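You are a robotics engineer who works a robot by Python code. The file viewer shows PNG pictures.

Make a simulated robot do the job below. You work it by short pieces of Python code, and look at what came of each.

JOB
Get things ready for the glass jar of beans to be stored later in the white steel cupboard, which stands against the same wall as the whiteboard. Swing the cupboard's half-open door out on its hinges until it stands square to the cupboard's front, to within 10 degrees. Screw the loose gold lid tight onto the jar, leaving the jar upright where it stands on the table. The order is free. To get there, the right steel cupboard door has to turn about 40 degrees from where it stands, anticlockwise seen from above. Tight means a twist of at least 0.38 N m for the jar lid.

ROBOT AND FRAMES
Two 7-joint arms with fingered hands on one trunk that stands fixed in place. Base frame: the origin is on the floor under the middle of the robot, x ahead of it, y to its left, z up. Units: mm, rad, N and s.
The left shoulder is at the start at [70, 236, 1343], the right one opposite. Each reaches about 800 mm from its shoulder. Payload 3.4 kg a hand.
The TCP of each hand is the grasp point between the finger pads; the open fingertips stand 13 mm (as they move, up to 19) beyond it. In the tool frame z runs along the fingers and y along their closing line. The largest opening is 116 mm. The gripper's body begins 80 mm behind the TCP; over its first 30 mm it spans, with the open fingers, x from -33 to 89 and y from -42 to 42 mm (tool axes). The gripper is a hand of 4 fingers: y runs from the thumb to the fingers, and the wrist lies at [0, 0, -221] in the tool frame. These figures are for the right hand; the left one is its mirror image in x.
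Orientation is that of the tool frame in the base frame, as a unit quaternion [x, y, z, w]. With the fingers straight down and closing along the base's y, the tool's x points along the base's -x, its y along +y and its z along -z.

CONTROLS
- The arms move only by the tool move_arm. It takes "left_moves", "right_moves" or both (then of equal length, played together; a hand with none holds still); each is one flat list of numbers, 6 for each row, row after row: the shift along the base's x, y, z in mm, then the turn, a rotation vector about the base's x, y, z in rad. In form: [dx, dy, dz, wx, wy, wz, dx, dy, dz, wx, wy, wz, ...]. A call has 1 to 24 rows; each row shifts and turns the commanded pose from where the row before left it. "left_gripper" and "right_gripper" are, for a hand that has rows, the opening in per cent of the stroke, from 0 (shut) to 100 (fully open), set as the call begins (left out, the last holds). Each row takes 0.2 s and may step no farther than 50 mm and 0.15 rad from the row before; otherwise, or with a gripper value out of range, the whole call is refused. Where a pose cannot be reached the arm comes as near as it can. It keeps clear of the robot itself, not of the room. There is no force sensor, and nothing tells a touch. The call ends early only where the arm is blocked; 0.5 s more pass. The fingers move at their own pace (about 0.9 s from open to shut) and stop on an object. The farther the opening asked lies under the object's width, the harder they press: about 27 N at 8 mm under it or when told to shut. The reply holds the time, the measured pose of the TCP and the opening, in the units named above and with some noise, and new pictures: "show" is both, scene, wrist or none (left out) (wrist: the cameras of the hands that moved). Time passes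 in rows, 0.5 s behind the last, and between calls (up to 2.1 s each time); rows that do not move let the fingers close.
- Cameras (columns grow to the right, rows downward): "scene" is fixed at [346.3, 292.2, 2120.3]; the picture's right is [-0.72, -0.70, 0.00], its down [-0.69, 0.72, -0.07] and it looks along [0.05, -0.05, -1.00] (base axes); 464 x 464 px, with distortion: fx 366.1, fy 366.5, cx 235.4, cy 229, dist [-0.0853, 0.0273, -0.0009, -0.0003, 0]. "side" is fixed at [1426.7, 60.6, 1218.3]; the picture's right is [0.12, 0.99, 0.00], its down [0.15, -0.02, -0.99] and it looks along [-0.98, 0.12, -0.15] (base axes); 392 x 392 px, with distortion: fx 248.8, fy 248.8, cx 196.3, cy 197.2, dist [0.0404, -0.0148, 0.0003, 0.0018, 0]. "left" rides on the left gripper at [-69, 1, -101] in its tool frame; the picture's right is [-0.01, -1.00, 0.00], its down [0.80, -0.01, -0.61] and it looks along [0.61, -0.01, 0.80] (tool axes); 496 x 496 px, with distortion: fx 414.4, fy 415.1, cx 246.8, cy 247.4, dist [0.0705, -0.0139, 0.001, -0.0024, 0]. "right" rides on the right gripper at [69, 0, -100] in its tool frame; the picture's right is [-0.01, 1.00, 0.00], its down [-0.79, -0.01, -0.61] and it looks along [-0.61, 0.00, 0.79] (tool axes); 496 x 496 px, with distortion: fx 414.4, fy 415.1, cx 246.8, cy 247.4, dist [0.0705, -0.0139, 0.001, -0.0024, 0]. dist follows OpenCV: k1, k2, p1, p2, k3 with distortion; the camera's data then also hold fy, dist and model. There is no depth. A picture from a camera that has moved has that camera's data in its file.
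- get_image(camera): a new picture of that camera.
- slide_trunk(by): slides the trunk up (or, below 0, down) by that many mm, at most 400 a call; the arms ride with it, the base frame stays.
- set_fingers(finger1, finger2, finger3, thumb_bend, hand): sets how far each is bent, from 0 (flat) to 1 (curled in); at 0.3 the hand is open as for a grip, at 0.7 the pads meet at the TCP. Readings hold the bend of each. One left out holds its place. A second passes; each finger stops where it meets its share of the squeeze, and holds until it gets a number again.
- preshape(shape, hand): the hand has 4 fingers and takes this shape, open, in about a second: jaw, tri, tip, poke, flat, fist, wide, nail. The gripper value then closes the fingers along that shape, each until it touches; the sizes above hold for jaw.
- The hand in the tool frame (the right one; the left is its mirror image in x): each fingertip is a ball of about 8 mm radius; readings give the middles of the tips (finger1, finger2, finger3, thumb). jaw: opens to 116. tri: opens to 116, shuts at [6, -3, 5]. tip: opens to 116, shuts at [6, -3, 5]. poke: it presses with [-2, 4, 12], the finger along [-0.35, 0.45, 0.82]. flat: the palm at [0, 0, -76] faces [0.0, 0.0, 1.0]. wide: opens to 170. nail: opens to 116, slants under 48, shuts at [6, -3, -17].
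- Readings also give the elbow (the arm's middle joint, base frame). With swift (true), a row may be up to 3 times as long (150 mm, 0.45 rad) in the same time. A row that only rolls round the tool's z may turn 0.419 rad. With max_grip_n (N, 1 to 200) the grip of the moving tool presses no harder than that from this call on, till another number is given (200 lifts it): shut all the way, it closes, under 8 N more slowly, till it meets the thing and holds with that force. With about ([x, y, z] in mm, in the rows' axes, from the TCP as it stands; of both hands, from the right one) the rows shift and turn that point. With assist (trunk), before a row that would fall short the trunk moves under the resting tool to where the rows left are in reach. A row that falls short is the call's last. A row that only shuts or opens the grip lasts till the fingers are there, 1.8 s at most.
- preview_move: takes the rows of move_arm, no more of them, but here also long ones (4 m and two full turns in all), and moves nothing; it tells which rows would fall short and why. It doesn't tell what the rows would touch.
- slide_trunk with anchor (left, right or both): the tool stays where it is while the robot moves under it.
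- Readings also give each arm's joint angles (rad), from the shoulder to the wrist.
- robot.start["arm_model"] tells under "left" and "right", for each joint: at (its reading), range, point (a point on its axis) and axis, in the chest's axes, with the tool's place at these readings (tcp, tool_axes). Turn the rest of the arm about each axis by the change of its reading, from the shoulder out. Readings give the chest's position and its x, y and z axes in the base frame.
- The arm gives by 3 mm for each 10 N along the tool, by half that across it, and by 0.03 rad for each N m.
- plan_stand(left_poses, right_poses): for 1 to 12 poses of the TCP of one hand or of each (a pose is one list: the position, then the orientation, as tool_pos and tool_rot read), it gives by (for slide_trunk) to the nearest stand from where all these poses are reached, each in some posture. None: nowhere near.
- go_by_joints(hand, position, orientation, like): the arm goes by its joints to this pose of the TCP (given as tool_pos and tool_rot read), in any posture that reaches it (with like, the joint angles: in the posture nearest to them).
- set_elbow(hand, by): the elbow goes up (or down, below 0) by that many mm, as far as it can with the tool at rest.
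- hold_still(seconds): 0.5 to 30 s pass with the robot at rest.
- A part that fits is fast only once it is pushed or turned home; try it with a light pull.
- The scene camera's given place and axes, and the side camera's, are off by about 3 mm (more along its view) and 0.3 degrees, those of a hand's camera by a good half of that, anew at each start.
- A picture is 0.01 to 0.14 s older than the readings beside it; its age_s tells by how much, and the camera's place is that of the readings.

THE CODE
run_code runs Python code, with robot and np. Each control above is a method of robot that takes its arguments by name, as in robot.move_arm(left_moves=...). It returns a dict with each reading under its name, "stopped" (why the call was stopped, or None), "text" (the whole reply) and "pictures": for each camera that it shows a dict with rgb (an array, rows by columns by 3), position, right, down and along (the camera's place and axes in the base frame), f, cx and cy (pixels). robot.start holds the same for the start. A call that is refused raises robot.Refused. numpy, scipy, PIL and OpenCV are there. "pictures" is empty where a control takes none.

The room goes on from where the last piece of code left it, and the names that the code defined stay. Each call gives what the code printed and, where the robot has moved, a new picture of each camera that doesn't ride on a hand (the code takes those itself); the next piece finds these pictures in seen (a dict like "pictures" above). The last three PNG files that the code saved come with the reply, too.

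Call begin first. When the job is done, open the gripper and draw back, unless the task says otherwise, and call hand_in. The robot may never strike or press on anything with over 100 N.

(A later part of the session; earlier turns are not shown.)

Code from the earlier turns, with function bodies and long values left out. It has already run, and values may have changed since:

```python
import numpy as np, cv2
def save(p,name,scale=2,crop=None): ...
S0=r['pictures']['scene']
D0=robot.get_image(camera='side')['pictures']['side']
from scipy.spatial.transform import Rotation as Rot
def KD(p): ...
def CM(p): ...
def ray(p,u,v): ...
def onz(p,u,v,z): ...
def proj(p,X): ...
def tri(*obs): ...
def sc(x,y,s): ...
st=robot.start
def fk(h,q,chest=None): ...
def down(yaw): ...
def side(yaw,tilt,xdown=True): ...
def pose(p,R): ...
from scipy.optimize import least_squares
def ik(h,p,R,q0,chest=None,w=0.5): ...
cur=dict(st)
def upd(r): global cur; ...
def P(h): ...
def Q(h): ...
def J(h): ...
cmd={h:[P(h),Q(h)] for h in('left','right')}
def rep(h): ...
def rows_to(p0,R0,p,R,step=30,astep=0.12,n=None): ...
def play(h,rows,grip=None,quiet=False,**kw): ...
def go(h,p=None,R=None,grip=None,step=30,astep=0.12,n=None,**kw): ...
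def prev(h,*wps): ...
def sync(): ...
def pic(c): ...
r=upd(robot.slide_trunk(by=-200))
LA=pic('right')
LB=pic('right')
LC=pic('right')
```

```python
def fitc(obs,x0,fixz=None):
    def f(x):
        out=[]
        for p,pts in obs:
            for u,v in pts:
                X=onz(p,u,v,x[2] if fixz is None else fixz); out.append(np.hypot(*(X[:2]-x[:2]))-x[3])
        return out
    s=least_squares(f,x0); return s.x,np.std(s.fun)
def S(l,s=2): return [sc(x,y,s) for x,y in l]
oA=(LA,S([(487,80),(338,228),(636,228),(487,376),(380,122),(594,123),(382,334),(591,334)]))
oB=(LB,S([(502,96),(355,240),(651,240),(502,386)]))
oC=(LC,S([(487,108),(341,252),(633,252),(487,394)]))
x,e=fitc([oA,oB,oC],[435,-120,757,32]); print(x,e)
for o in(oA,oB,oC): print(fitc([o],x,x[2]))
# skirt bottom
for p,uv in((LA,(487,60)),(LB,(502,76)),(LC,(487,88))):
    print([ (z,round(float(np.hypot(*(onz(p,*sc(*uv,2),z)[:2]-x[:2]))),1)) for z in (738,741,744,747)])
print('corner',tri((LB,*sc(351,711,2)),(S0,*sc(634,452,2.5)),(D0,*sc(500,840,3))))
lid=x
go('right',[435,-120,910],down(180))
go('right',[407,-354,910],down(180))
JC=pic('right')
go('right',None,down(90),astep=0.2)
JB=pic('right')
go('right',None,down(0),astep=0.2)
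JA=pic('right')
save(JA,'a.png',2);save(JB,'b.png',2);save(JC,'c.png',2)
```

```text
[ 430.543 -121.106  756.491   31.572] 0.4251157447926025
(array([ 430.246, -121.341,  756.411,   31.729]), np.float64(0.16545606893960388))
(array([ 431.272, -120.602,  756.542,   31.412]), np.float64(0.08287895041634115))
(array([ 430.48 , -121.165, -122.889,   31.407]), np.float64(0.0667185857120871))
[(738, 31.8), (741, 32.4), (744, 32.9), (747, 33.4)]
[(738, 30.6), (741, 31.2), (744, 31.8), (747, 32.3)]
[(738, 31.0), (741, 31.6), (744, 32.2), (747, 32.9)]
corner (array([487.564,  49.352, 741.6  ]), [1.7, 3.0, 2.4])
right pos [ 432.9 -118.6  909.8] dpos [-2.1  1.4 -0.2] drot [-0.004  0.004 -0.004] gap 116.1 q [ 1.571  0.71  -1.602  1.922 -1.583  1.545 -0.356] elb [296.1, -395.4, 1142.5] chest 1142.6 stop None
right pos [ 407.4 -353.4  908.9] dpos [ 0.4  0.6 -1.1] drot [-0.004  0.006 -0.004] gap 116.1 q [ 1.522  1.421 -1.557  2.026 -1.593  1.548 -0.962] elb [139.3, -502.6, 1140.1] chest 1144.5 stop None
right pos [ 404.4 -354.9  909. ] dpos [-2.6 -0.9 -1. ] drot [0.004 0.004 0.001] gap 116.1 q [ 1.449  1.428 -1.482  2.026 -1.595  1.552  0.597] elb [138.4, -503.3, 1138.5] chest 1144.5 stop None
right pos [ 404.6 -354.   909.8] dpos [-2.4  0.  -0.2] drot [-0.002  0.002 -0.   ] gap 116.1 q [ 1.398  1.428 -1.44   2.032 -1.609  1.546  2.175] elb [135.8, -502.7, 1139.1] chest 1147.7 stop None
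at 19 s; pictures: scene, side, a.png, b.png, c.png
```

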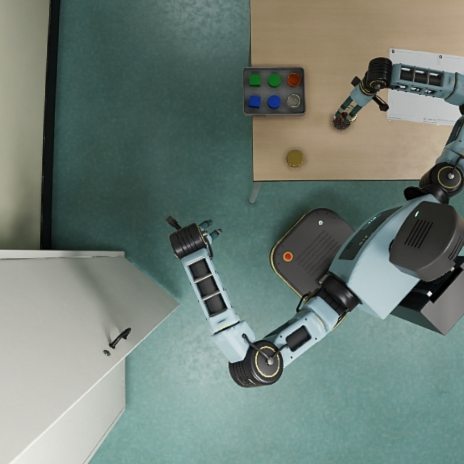

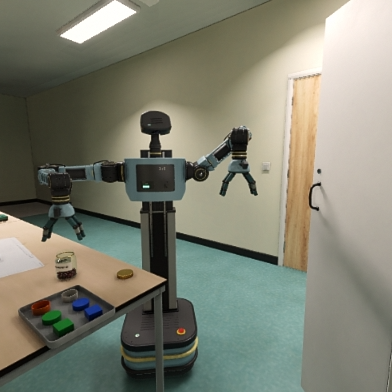

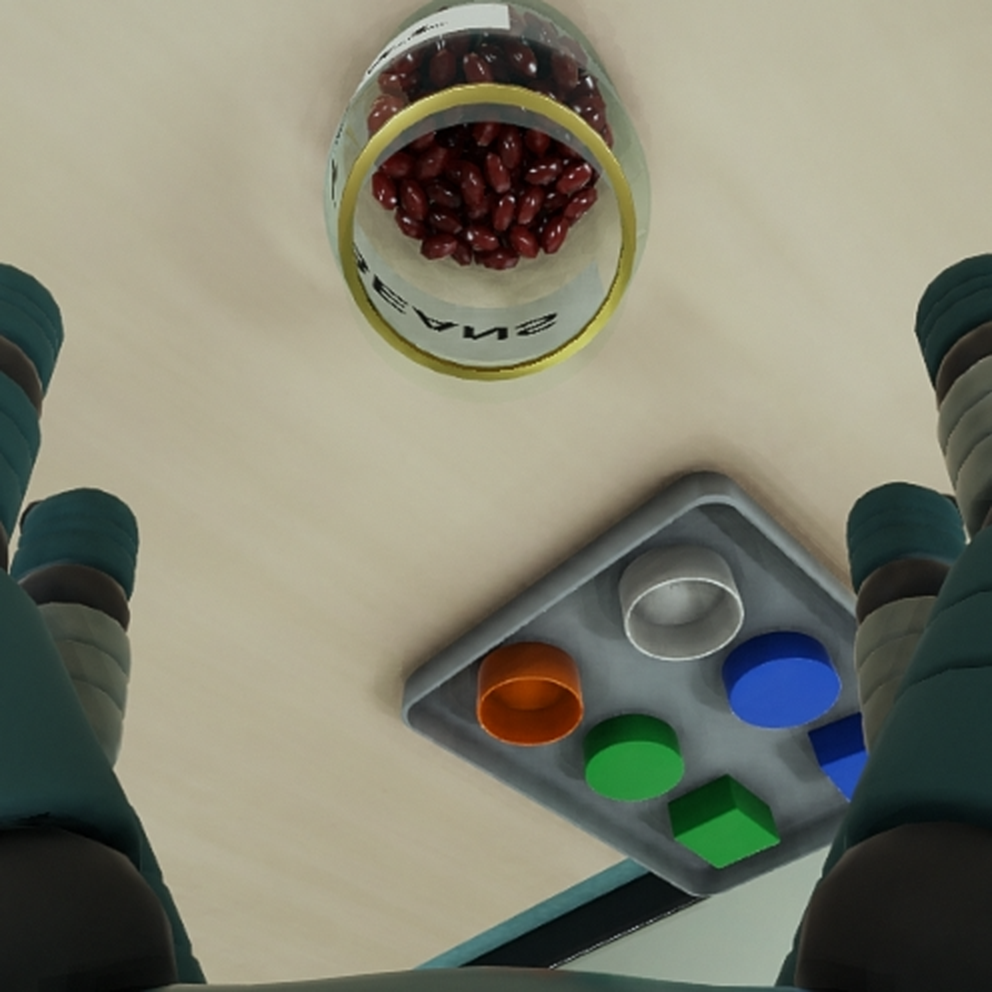

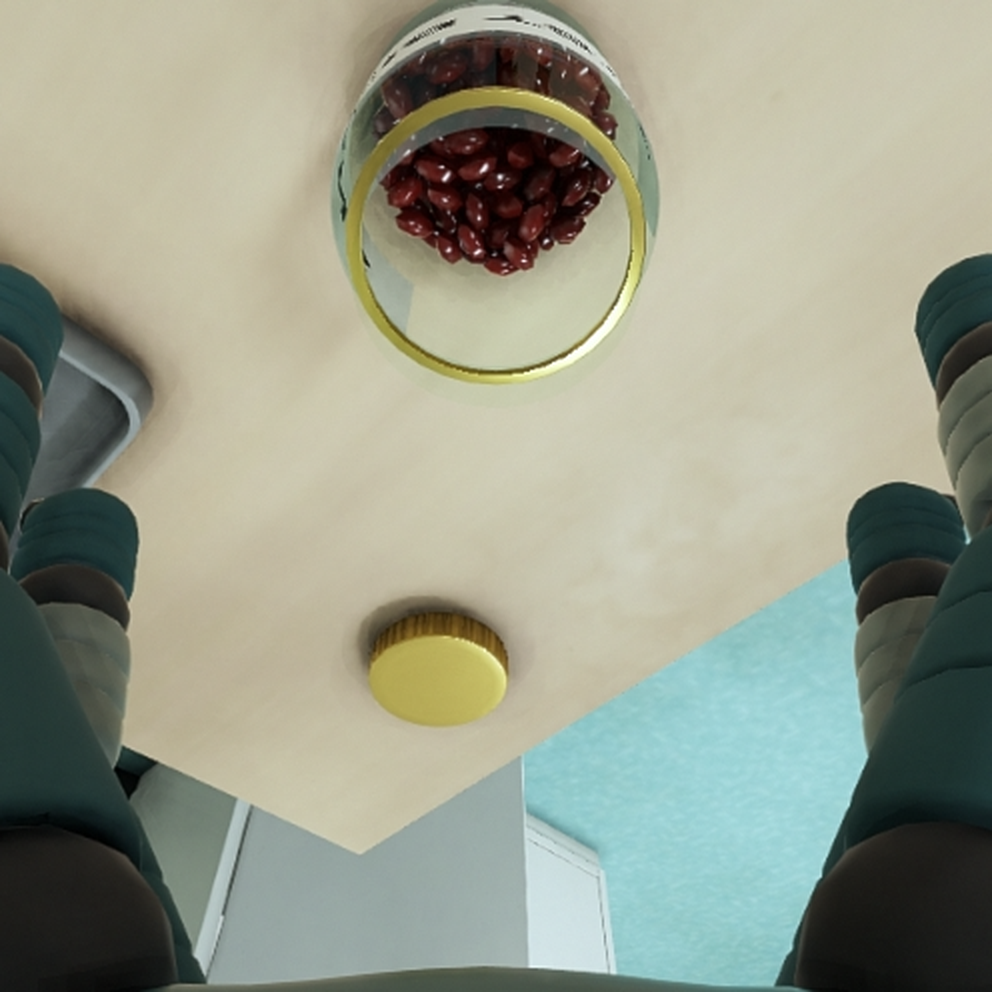

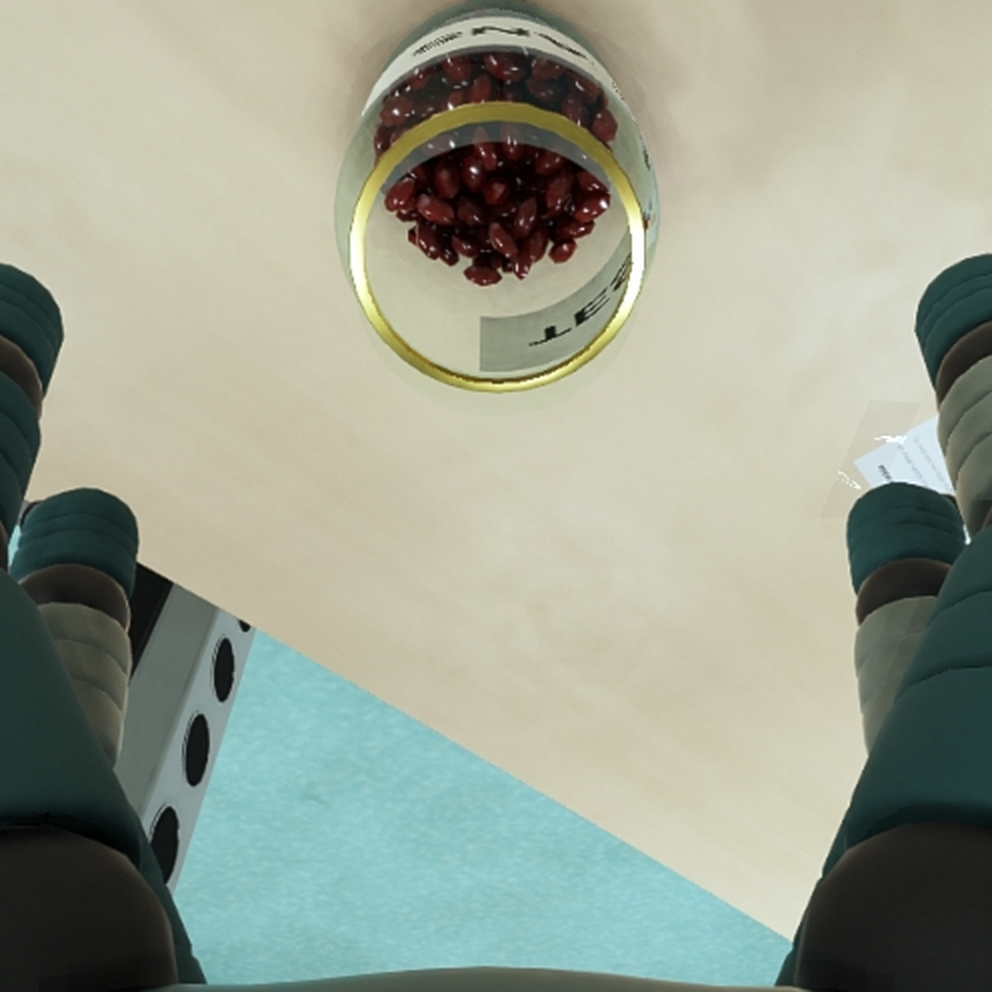

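```python
jA=(JA,S([(487,84),(338,232),(636,232),(489,380)]))
jB=(JB,S([(497,87),(346,235),(645,235),(497,384)]))
jC=(JC,S([(497,101),(350,247),(646,247),(497,393)]))
x,e=fitc([jA,jB,jC],[407,-354,835,32]); print(x,e); jar=x
for o in(jA,jB,jC): print(fitc([o],x,x[2]))
print('corner',tri((LB,*sc(351,711,2)),(JB,*sc(360,854,2))))
for p,uv in((JA,(324,200)),(JA,(651,200)),(JB,(332,205)),(JB,(660,205)),(JC,(335,215)),(JC,(659,215))):
    o,d=ray(p,*sc(*uv,2)); dd=d[:2]/np.linalg.norm(d[:2]); t=((x[:2]-o[:2])@dd)/np.linalg.norm(d[:2]); X=o+t*d; print(np.hypot(*(X[:2]-x[:2])),X[2])
# tray corners
print('tray',[onz(S0,u,v,765) for u,v in((305,114),(244,114),(244,68),(305,68))])
for cz in (1000,970,944):
  for yaw,tilt in ((-70,12),(-80,12),(-80,20)):
    q,e,pts=ik('left',np.array([404,-354,782]),side(yaw,tilt),np.array([1.2,0.,-1.5,1,0,0,2.]),[4,1,cz])
    print(cz,yaw,q,round(e,1),pts[3],pts[5])
```

```text
[ 403.336 -354.859  832.521   32.36 ] 0.4951831903620577
(array([ 402.998, -355.731,  832.521,   32.353]), np.float64(0.003056527985681368))
(array([ 403.687, -354.571,  832.521,   32.267]), np.float64(0.09273650835661115))
(array([ 403.318, -354.3  ,  830.628,   32.451]), np.float64(0.1308638711759591))
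corner (array([486.2  ,  50.392, 740.881]), [0.1, 0.1])
35.457342802233526 857.7361378971138
34.52122126630052 853.2955772117621
34.89140016558412 853.8080093611699
34.15649326670207 856.0666534540825
35.85416722841385 851.0584706437381
34.26196466497317 851.7266674822522
tray [array([ 523.329, -273.91 ,  765.   ]), array([ 690.336, -110.349,  765.   ]), array([ 819.145, -244.199,  765.   ]), array([ 649.774, -410.786,  765.   ])]
1000 -70 [ 0.843 -0.221 -1.431  1.288  0.142 -0.339  2.253] 0.0 [267.866 148.022 830.671] [ 330.01  -150.477  828.077]
1000 -80 [ 1.122 -0.202 -1.661  1.2    0.404 -0.081  2.337] 0.0 [305.419 152.55  884.956] [ 366.47  -140.721  828.076]
1000 -80 [ 1.34  -0.246 -1.807  1.215  0.656 -0.147  2.368] 0.0 [320.32  141.888 935.362] [ 367.946 -149.111  857.764]
970 -70 [ 0.917 -0.213 -1.43   1.351  0.196 -0.404  2.274] 0.0 [280.357 150.09  815.251] [ 330.009 -150.478  828.077]
970 -80 [ 1.197 -0.188 -1.651  1.265  0.466 -0.13   2.344] 0.0 [314.643 156.408 872.783] [ 366.47  -140.721  828.075]
970 -80 [ 1.418 -0.233 -1.787  1.267  0.747 -0.181  2.344] 0.0 [325.923 145.156 925.67 ] [ 367.946 -149.111  857.763]
944 -70 [ 0.981 -0.21  -1.423  1.394  0.247 -0.453  2.287] 0.0 [290.204 150.793 803.136] [ 330.009 -150.478  828.076]
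944 -80 [ 1.264 -0.179 -1.641  1.311  0.526 -0.165  2.347] 0.0 [321.42  158.75  863.543] [ 366.469 -140.721  828.075]
944 -80 [ 1.483 -0.223 -1.765  1.302  0.842 -0.207  2.303] 0.0 [329.151 147.508 916.775] [ 367.946 -149.111  857.763]
at 19 s; pictures: none, as the robot has not moved
```

```python
go('right',[430.6,-121.1,910],down(90))
go('right',[430.6,-121.1,810],down(90),grip=48)
print(cur['right_fingertips'],cur['right_bend'])
go('right',[430.6,-121.1,790],down(90),grip=68,n=4)
print(cur['right_fingertips'],cur['right_bend'])
A=pic('right'); save(A,'a.png',2)
```

```text
right pos [ 430.1 -122.   908.6] dpos [-0.5 -0.9 -1.4] drot [-0.003  0.003 -0.001] gap 116.1 q [ 1.417  0.721 -1.463  1.932 -1.676  1.621  1.203] elb [291.0, -395.8, 1120.2] chest 1152.8 stop None
right pos [ 429.8 -122.9  808.4] dpos [-0.8 -1.8 -1.6] drot [-0.003  0.003 -0.003] gap 53.9 q [ 1.264  0.698 -1.567  1.862 -1.854  1.456  1.182] elb [285.8, -389.9, 1072.0] chest 1143.0 stop None
[[18.7, 34.8, 4.3], [-18.7, 35.6, 3.9], [-18.7, -36.3, 4.0], [18.4, -35.1, 3.8]] [0.51, 0.51, 0.51, 0.51]
right pos [ 428.3 -121.8  786.6] dpos [-2.3 -0.7 -3.4] drot [-0.001  0.001 -0.003] gap 77.4 q [ 1.229  0.688 -1.588  1.833 -1.89   1.417  1.175] elb [287.1, -388.0, 1062.5] chest 1143.0 stop None
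[[19.0, 46.9, 5.1], [-18.4, 47.0, 4.0], [-19.0, -47.2, 5.4], [18.9, -47.1, 5.8]] [0.43, 0.43, 0.43, 0.43]
at 25 s; pictures: scene, side, a.png
```

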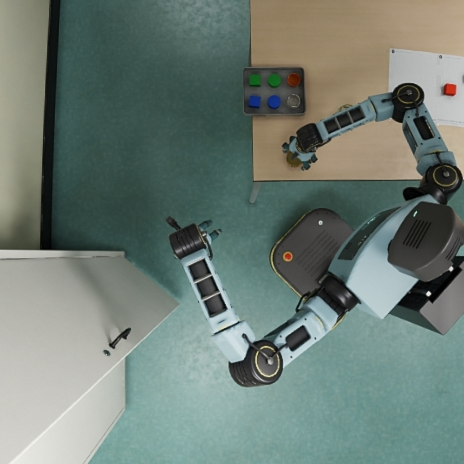

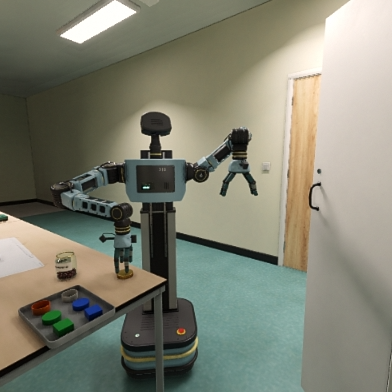

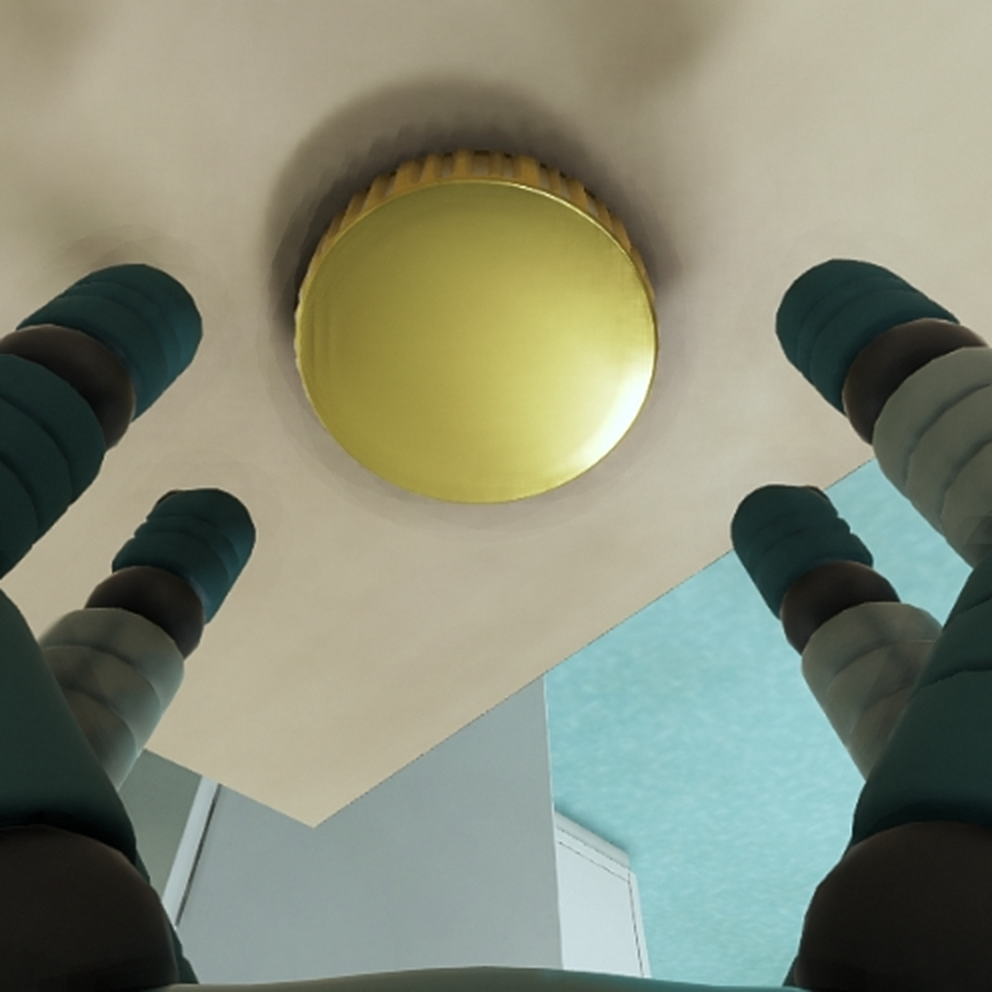

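```python
def servo(h,p,R,it=3,tol=0.7,atol=0.004,step=10,**kw):
    p=np.array(p,float)
    for i in range(it):
        d=p-P(h); w=(R*Q(h).inv()).as_rotvec()
        if np.linalg.norm(d)<tol and np.linalg.norm(w)<atol: break
        n=max(1,int(np.ceil(max(np.linalg.norm(d)/step,np.linalg.norm(w)/0.1))))
        r=play(h,[list(np.r_[d/n,w/n])]*n+[[0]*6],quiet=True,**kw)
        if r['stopped']: break
    cmd[h]=[p.copy(),R]; rep(h)
oD=(A,S([(477,181),(301,338),(656,338),(477,503)]))
print(fitc([oD],lid,lid[2])); print(fitc([oA,oB,oC,oD],lid))
servo('right',[430.8,-121,768],down(90))
servo('right',[430.8,-121,756.5],down(90),step=5)
A=pic('right'); save(A,'a.png',2); save(pic('side'),'b.png',8,(80,230,170,300))
```

```text
(array([ 431.394, -119.933,  756.491,   31.252]), np.float64(0.053124475942192315))
(array([ 430.673, -120.95 ,  756.979,   31.416]), np.float64(0.5672942118240709))
right pos [ 431.8 -121.3  768.1] dpos [ 1.  -0.3  0.1] drot [-0.007  0.001  0.   ] gap 77.4 q [ 1.201  0.66  -1.607  1.784 -1.922  1.388  1.164] elb [287.2, -381.1, 1058.4] chest 1143.0 stop None
right pos [ 430.6 -120.6  757.5] dpos [-0.2  0.4  1. ] drot [-0.    -0.008  0.   ] gap 77.4 q [ 1.18   0.66  -1.616  1.778 -1.948  1.356  1.166] elb [284.8, -381.7, 1054.7] chest 1143.0 stop None
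at 29 s; pictures: scene, side, a.png, b.png
```

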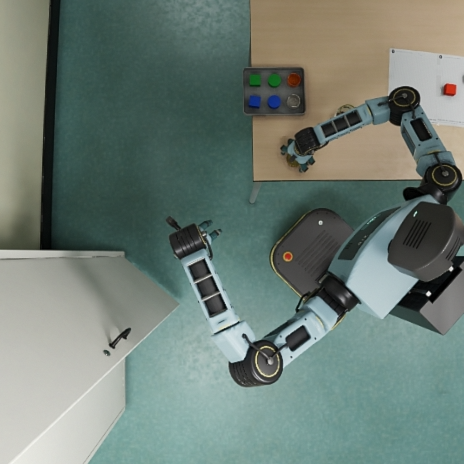

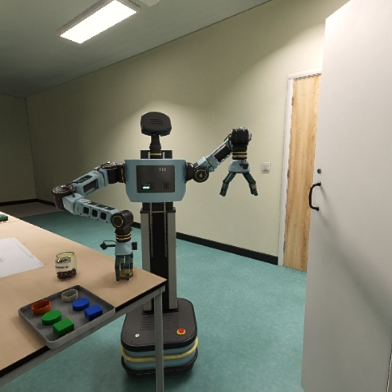

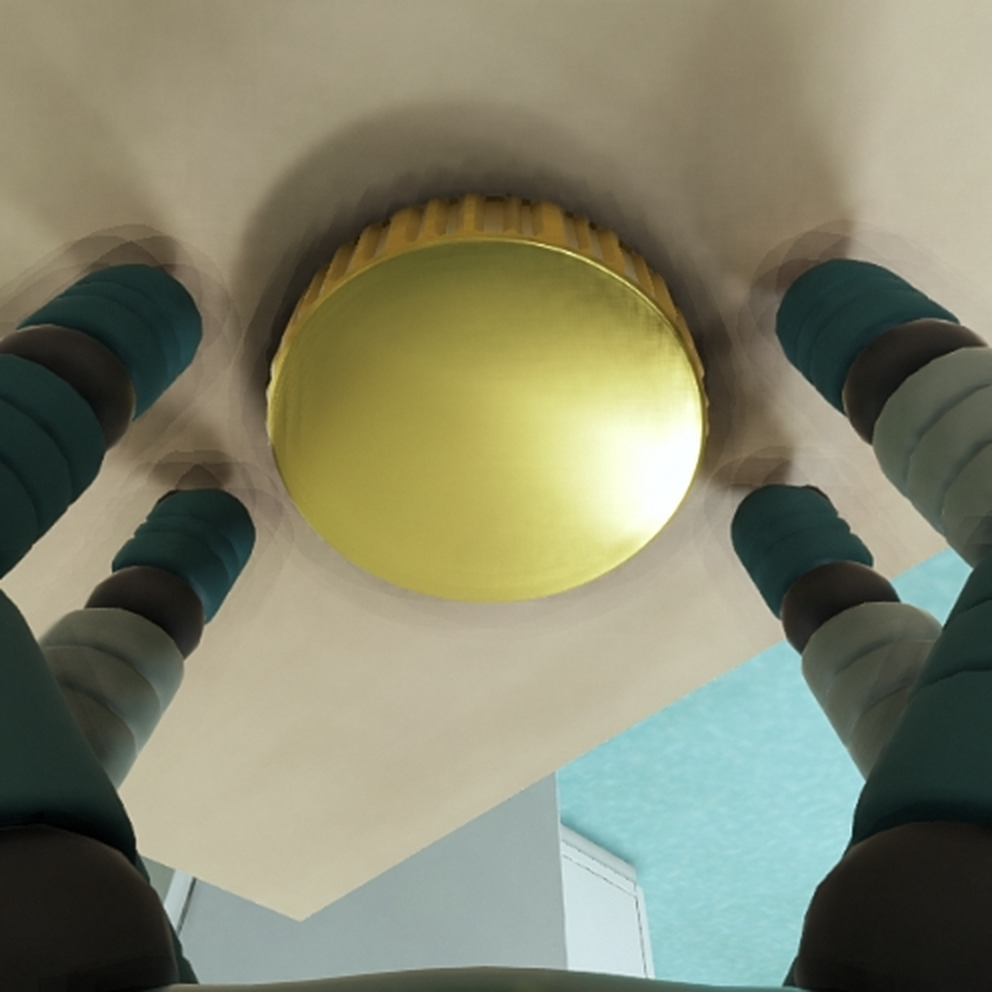

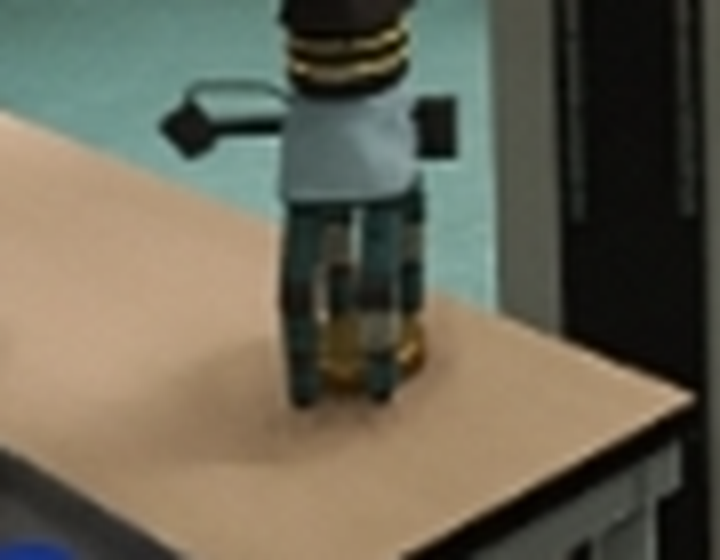

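```python
oE=(A,S([(487,238),(272,425),(704,425),(487,602)]))
print(fitc([oE],lid,lid[2]))
play('right',[[0,0,-2,0,0,0],[0]*6])
play('right',[[0]*6]*5,grip=0,max_grip_n=20)
print(cur['right_fingertips'],cur['right_bend'])
G0=pic('right'); Pg,Qg=P('right'),Q('right')
play('right',[[0,0,8,0,0,0]]*5)
print(cur['right_fingertips'],cur['right_bend'])
G1=pic('right'); Pg1,Qg1=P('right'),Q('right')
save(G0,'a.png',2); save(G1,'c.png',2); save(pic('side'),'b.png',8,(80,230,170,300))
```

```text
(array([ 430.47 , -120.819,  756.491,   31.32 ]), np.float64(0.03682008424649835))
right pos [ 430.9 -120.6  755.2] dpos [0.1 0.4 0.7] drot [-0.    -0.008  0.   ] gap 77.4 q [ 1.176  0.658 -1.618  1.772 -1.95   1.351  1.164] elb [283.6, -382.4, 1051.3] chest 1143.0 stop None
right pos [ 430.8 -120.6  755.1] dpos [0.  0.4 0.6] drot [-0.    -0.008  0.   ] gap 47.9 q [ 1.175  0.658 -1.618  1.772 -1.951  1.353  1.164] elb [283.6, -382.4, 1051.3] chest 1143.0 stop None
[[19.0, 31.5, 3.6], [-19.0, 32.8, 3.7], [-18.7, -31.4, 3.6], [19.3, -31.1, 3.8]] [0.54, 0.53, 0.54, 0.53]
right pos [ 429.1 -121.2  796.1] dpos [-1.7 -0.2  1.6] drot [-0.    -0.008  0.   ] gap 47.7 q [ 1.234  0.691 -1.571  1.85  -1.89   1.433  1.182] elb [286.9, -386.7, 1066.6] chest 1143.0 stop None
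[[19.0, 31.5, 3.6], [-19.0, 32.8, 3.7], [-18.7, -31.4, 3.6], [19.3, -31.1, 3.8]] [0.54, 0.53, 0.54, 0.53]
at 33 s; pictures: scene, side, a.png, c.png, b.png
```

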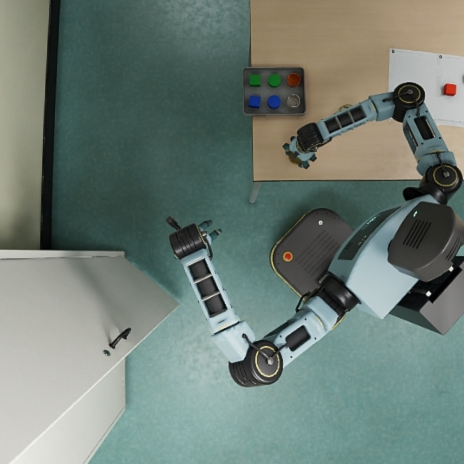

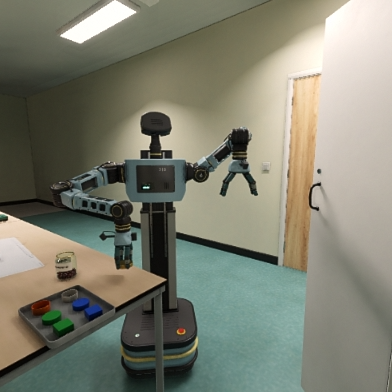

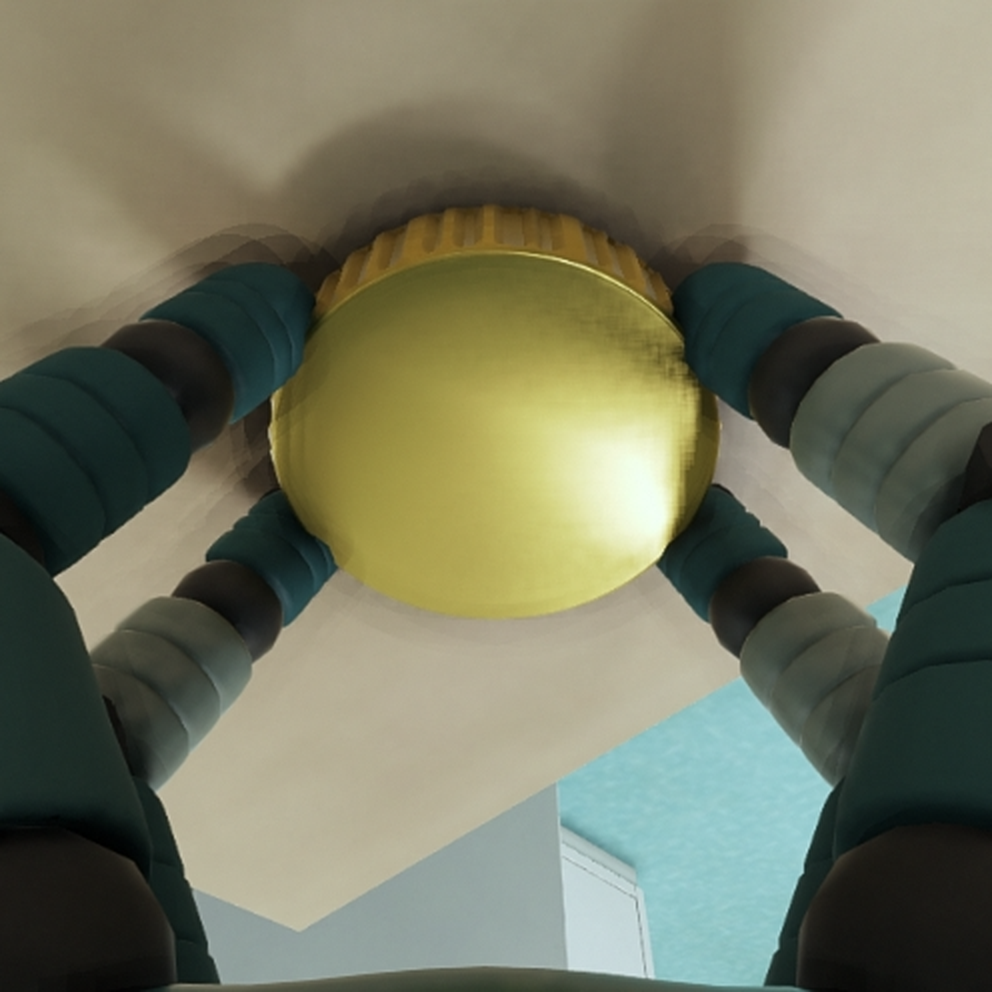

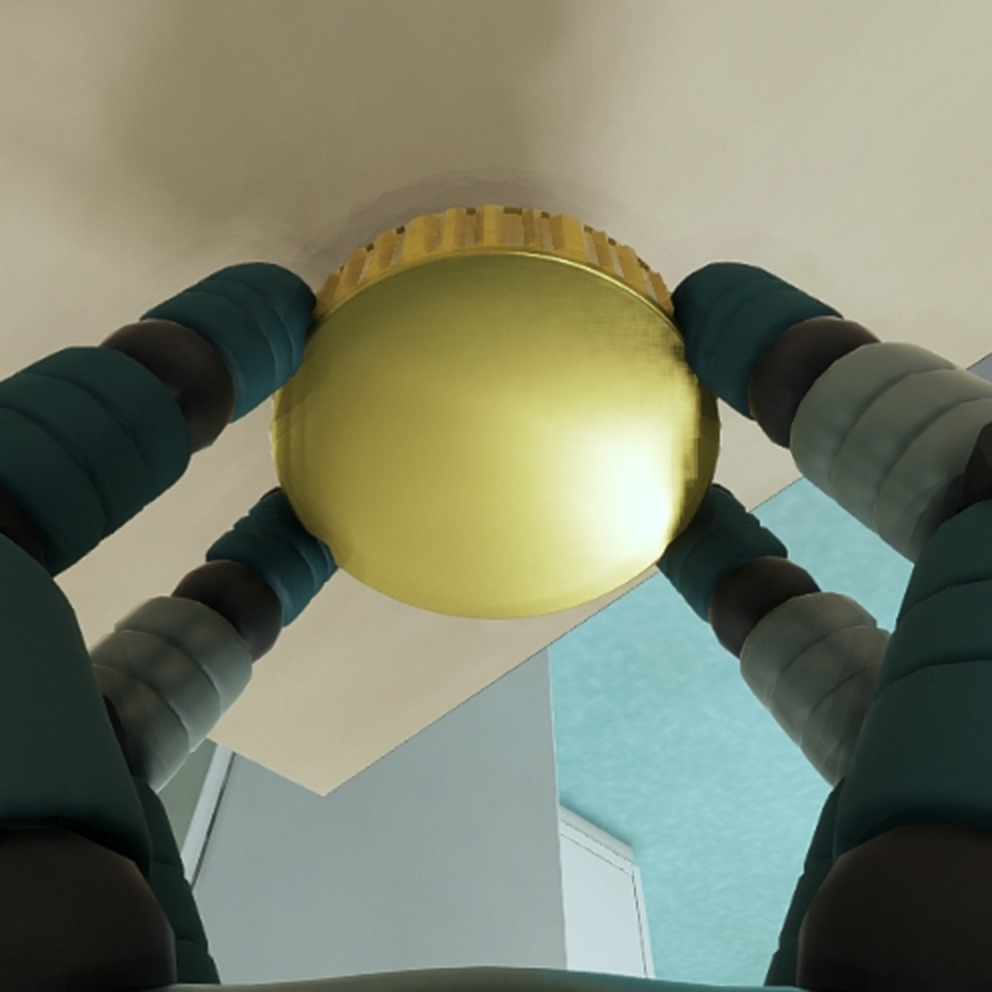

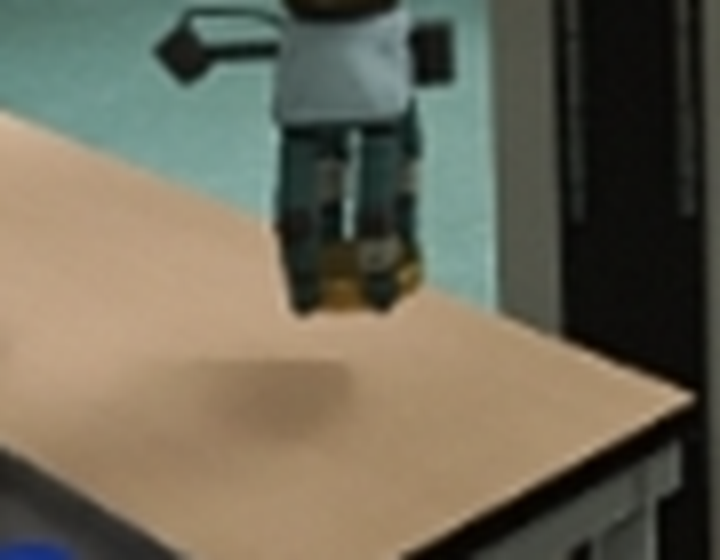

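```python
oG=(G0,S([(496,251),(273,438),(718,438),(496,618)]))
xg,_=fitc([oG],lid,lid[2]); lid_t=Qg.inv().apply(xg[:3]-Pg); lid_n=Qg.inv().apply([0,0,-1]); print(xg,lid_t,lid_n)
go('right',[430,-121,960],down(90))
go('right',[430,-420,980],down(150))
r=upd(robot.slide_trunk(by=-160,anchor='right')); print(r['text']); sync()
prev('left',([470,200,950],side(0,15)),([400,0,920],side(-75,15)),([375,-230,830],side(-77,15)),([403,-355,782],side(-77,15)))
```

```text
[ 430.499 -120.227  756.491   31.672] [-0.373  0.289 -1.394] [0.    0.008 1.   ]
right pos [ 429.2 -117.3  961.1] dpos [-0.8  3.7  1.1] drot [-0.    -0.008  0.003] gap 47.5 q [ 1.496  0.703 -1.368  1.937 -1.58   1.731  1.229] elb [296.2, -392.4, 1132.3] chest 1144.6 stop None
right pos [ 430.1 -422.   981.5] dpos [ 0.1 -2.   1.5] drot [ 0.01  -0.003  0.004] gap 47.4 q [ 1.426  1.417 -1.23   1.785 -1.545  1.761 -0.686] elb [140.3, -500.8, 1145.4] chest 1144.3 stop None
clock: 40.0
left_tool_pos: [437.9, 349.3, 918.4]
left_tool_rot: [-0.001, 1.0, 0.0, -0.001]
left_finger_gap: 115.8
left_shape: jaw
left_bend: [0.3, 0.3, 0.3, 0.3]
left_fingertips: [[-18.9, 65.6, 5.4], [19.1, 65.6, 5.0], [19.1, -65.4, 4.3], [-19.5, -66.7, 5.4]]
left_joint angles: [-0.255, 2.292, 0.33, 1.752, -0.887, 1.452, -1.215]
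left_elbow: [144.3, 437.4, 1157.7]
right_tool_pos: [430.8, -421.3, 983.2]
right_tool_rot: [0.966, -0.257, 0.0, -0.004]
right_finger_gap: 47.4
right_shape: jaw
right_bend: [0.54, 0.53, 0.54, 0.53]
right_fingertips: [[19.0, 31.5, 3.6], [-18.9, 32.2, 5.2], [-18.7, -31.4, 3.6], [18.9, -29.5, 3.2]]
right_joint angles: [2.374, 1.204, -1.89, 1.513, -1.306, 2.011, -0.726]
right_elbow: [162.9, -480.8, 1066.4]
trunk travel left (down, up): [-490.0, 450.0]
chest position: [3.3, -0.7, 985.1]
chest axes: [[1.0, 0.0, -0.0021], [0.0, 1.0, 0.0003], [0.0021, -0.0003, 1.0]]
left hand would fall short: row 1, 2, 3, 4 (row 1: joint 4 at its end (1 is at the shoulder); short by 47.0 mm and 0.401 rad; another posture of the arm reaches the last pose; with assist the robot looks for a place from which the rows are in reach)
left fingertips at the last pose, as now bent (base frame): [[469.0, -349.0, 800.0], [466.0, -339.0, 763.0], [338.0, -369.0, 763.0], [340.0, -378.0, 800.0]]
at 40 s; pictures: scene, side
```

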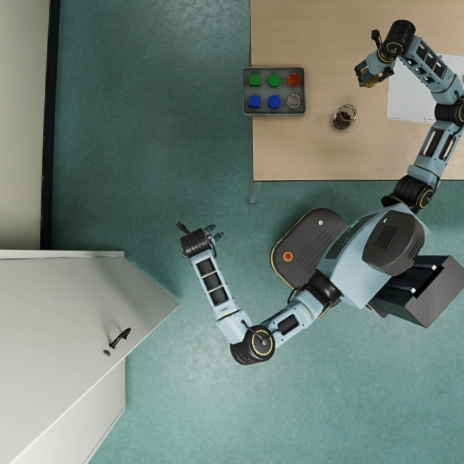

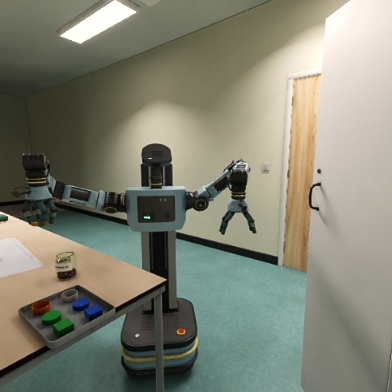

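```python
prev('left',([600,230,950],side(-20,30)),([500,0,920],side(-60,20)),([400,-150,880],side(-77,15)),([375,-230,830],side(-77,15)),([403,-355,782],side(-77,15)))
prev('left',([500,200,950],side(-40,70)),([470,0,930],side(-60,40)),([400,-150,880],side(-77,15)),([375,-230,830],side(-77,15)),([403,-355,782],side(-77,15)))
ch=cur['chest position']
for q0 in ([1.3,0.3,-1.6,1.7,0.5,0,2.3],[1.3,0.3,-1.6,1.7,-2,0.5,-1.2]):
  for p,R in (([500,0,920],side(-60,20)),([400,-150,880],side(-77,15)),([403,-355,782],side(-77,15))):
    q,e,pts=ik('left',np.array(p),R,np.array(q0),ch); print(q,round(e,1),pts[3],pts[5]); q0=q
G2=pic('right'); save(G2,'a.png',2)
```

```text
left hand would fall short: row 3, 4, 5 (row 3: joint 1, 5 at its end (1 is at the shoulder); short by 96.0 mm and 0.157 rad; another posture of the arm reaches the last pose; with assist the robot looks for a place from which the rows are in reach)
left fingertips at the last pose, as now bent (base frame): [[469.0, -349.0, 800.0], [466.0, -339.0, 763.0], [338.0, -369.0, 763.0], [340.0, -378.0, 800.0]]
left hand would fall short: row 3, 4, 5 (row 3: joint 1, 2, 5 at its end (1 is at the shoulder); short by 38.0 mm and 0.122 rad; another posture of the arm reaches the last pose; with assist the robot looks for a place from which the rows are in reach)
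left fingertips at the last pose, as now bent (base frame): [[469.0, -349.0, 800.0], [466.0, -339.0, 763.0], [338.0, -369.0, 763.0], [340.0, -378.0, 800.0]]
[ 1.615  0.981 -1.588  2.128  1.342 -0.366  1.852] 0.0 [244.986 445.05  993.777] [396.054 180.204 995.763]
[ 1.277  0.577 -1.455  2.107  0.904 -0.381  2.021] 0.0 [304.741 359.044 918.818] [351.984  58.387 937.35 ]
[ 1.032 -0.197 -1.504  1.279  0.629 -0.289  1.975] 0.0 [296.038 152.235 852.985] [ 354.981 -146.612  839.349]
[ 1.446  0.974 -1.405  2.128 -1.811  0.45  -1.341] 0.0 [245.562 444.075 969.136] [396.034 180.216 995.711]
[ 1.199  0.567 -1.382  2.107 -2.194  0.429 -1.214] 0.0 [300.545 356.888 902.225] [351.969  58.4   937.29 ]
[ 0.992 -0.2   -1.464  1.279 -2.473  0.31  -1.262] 0.0 [291.014 151.467 845.199] [ 354.965 -146.6    839.29 ]
at 40 s; pictures: scene, side, a.png
```

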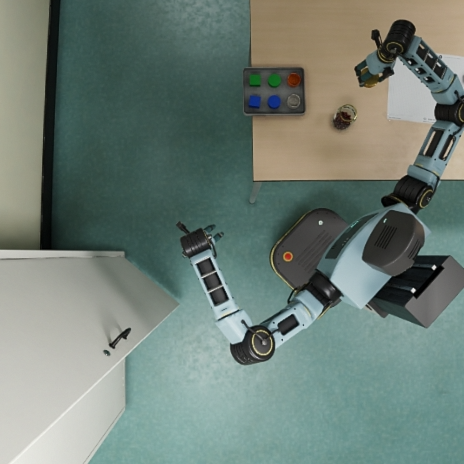

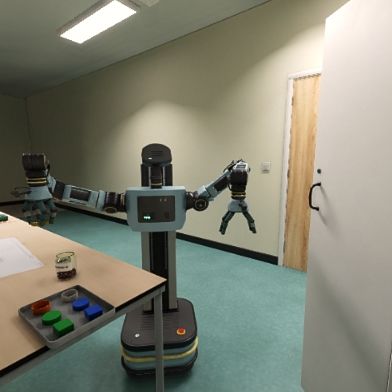

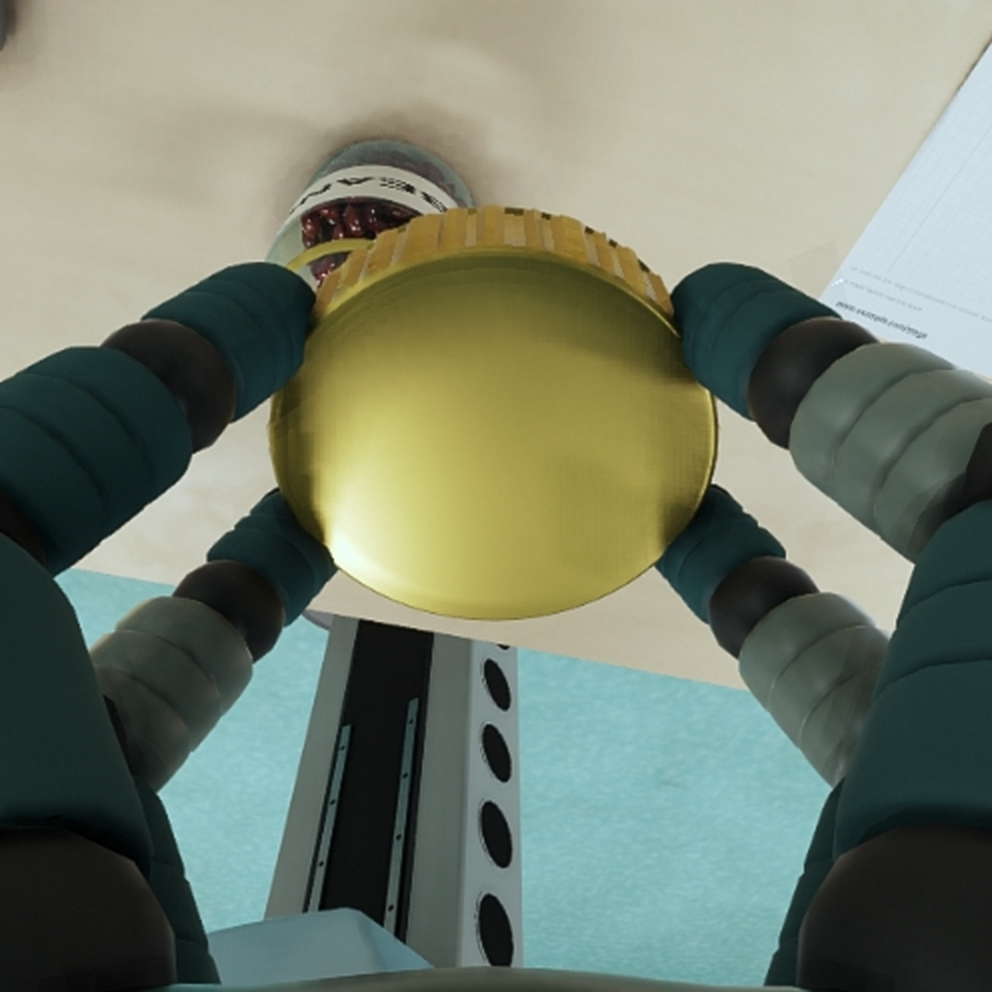

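```python
qt,e,pts=ik('left',np.array([500,60,950]),side(-60,20),np.array([1.446,0.974,-1.405,2.128,-1.811,0.45,-1.341]),ch); print(qt,e)
ok=True
for s in np.linspace(0,1,9):
    p,M,pts=fk('left',J('left')*(1-s)+qt*s,ch); print(round(s,2),p,pts[3],pts[5])
    if max(p[1],pts[3][1],pts[5][1])>570 or p[2]<850: ok=False
print(ok)
if ok:
    r=upd(robot.go_by_joints(hand='left',position=[500,60,950],orientation=list(side(-60,20).as_quat()),like=[float(v) for v in qt])); sync(); rep('left'); rep('right')
    prev('left',([400,-150,880],side(-77,15)),([375,-230,830],side(-77,15)),([403,-355,782],side(-77,15)))
```

```text
[ 1.412  1.151 -1.265  2.136 -1.407  0.524 -1.706] 0.003290532441914142
0.0 [435.49  348.186 922.308] [ 142.318  432.665 1160.883] [ 434.677  347.803 1143.709]
0.12 [439.053 386.645 916.731] [ 104.329  460.376 1137.333] [ 404.062  404.491 1134.622]
0.25 [446.769 402.37  902.439] [  78.825  482.232 1102.909] [ 380.789  440.595 1110.296]
0.38 [462.535 392.544 886.525] [  68.812  497.551 1063.004] [ 370.121  453.396 1078.295]
0.5 [485.047 357.313 877.204] [  75.081  505.933 1023.748] [ 372.396  442.657 1047.631]
0.62 [508.135 299.794 880.421] [ 96.106 507.275 991.104] [ 383.224  410.67  1025.759]
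0.75 [523.022 225.729 897.308] [128.309 501.773 969.999] [ 395.306  361.971 1016.245]
0.88 [521.668 142.851 923.412] [166.644 489.887 963.662] [ 401.201  302.777 1017.915]
1.0 [500.     59.999 950.   ] [205.361 472.296 973.248] [ 396.024  240.208 1025.717]
True
left pos [501.2  59.7 949.4] dpos [0. 0. 0.] drot [0. 0. 0.] gap 115.8 q [ 1.391  1.141 -1.218  2.143 -1.438  0.555 -1.67 ] elb [207.5, 473.2, 966.5] chest 981.5 stop None
right pos [ 431.1 -421.7  983.4] dpos [0. 0. 0.] drot [0. 0. 0.] gap 47.2 q [ 2.384  1.199 -1.899  1.506 -1.302  2.014 -0.73 ] elb [163.2, -481.3, 1063.0] chest 981.5 stop None
every row is in reach
left fingertips at the last pose, as now bent (base frame): [[468.0, -349.0, 800.0], [466.0, -340.0, 763.0], [337.0, -369.0, 763.0], [340.0, -379.0, 800.0]]
at 44 s; pictures: scene, side
```

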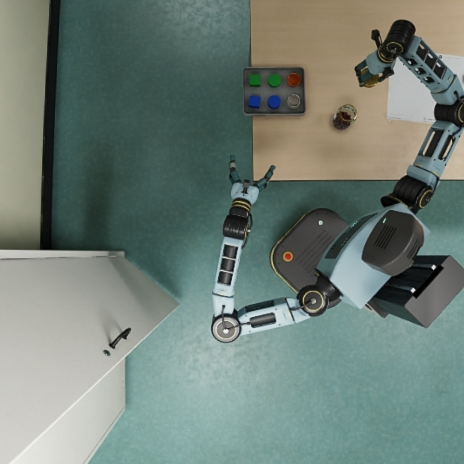

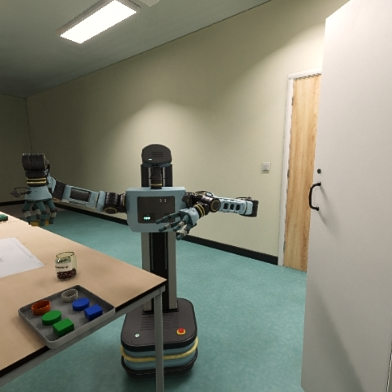

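```python
RL=side(-77,12); zL=RL.apply([0,0,1]); 
go('left',[400,-150,880],RL)
gp=np.array([403.3,-354.9,779])
go('left',gp-110*zL,RL,step=20)
A=pic('left'); save(A,'a.png',2); save(pic('side'),'b.png',6,(30,170,230,320)); LJ0=A
```

```text
left pos [ 396.1 -148.7  881. ] dpos [-3.9  1.3  1. ] drot [-0.003 -0.001 -0.002] gap 115.8 q [ 1.105  0.564 -1.326  2.129 -2.258  0.417 -1.227] elb [293.8, 358.8, 880.8] chest 983.5 stop None
left pos [ 378.  -250.7  800.5] dpos [-1.096 -0.639 -1.37 ] drot [-0.003 -0.001 -0.002] gap 115.8 q [ 0.852  0.192 -1.367  1.819 -2.599  0.415 -1.227] elb [280.2, 265.0, 804.4] chest 983.5 stop None
at 48 s; pictures: scene, side, a.png, b.png
```

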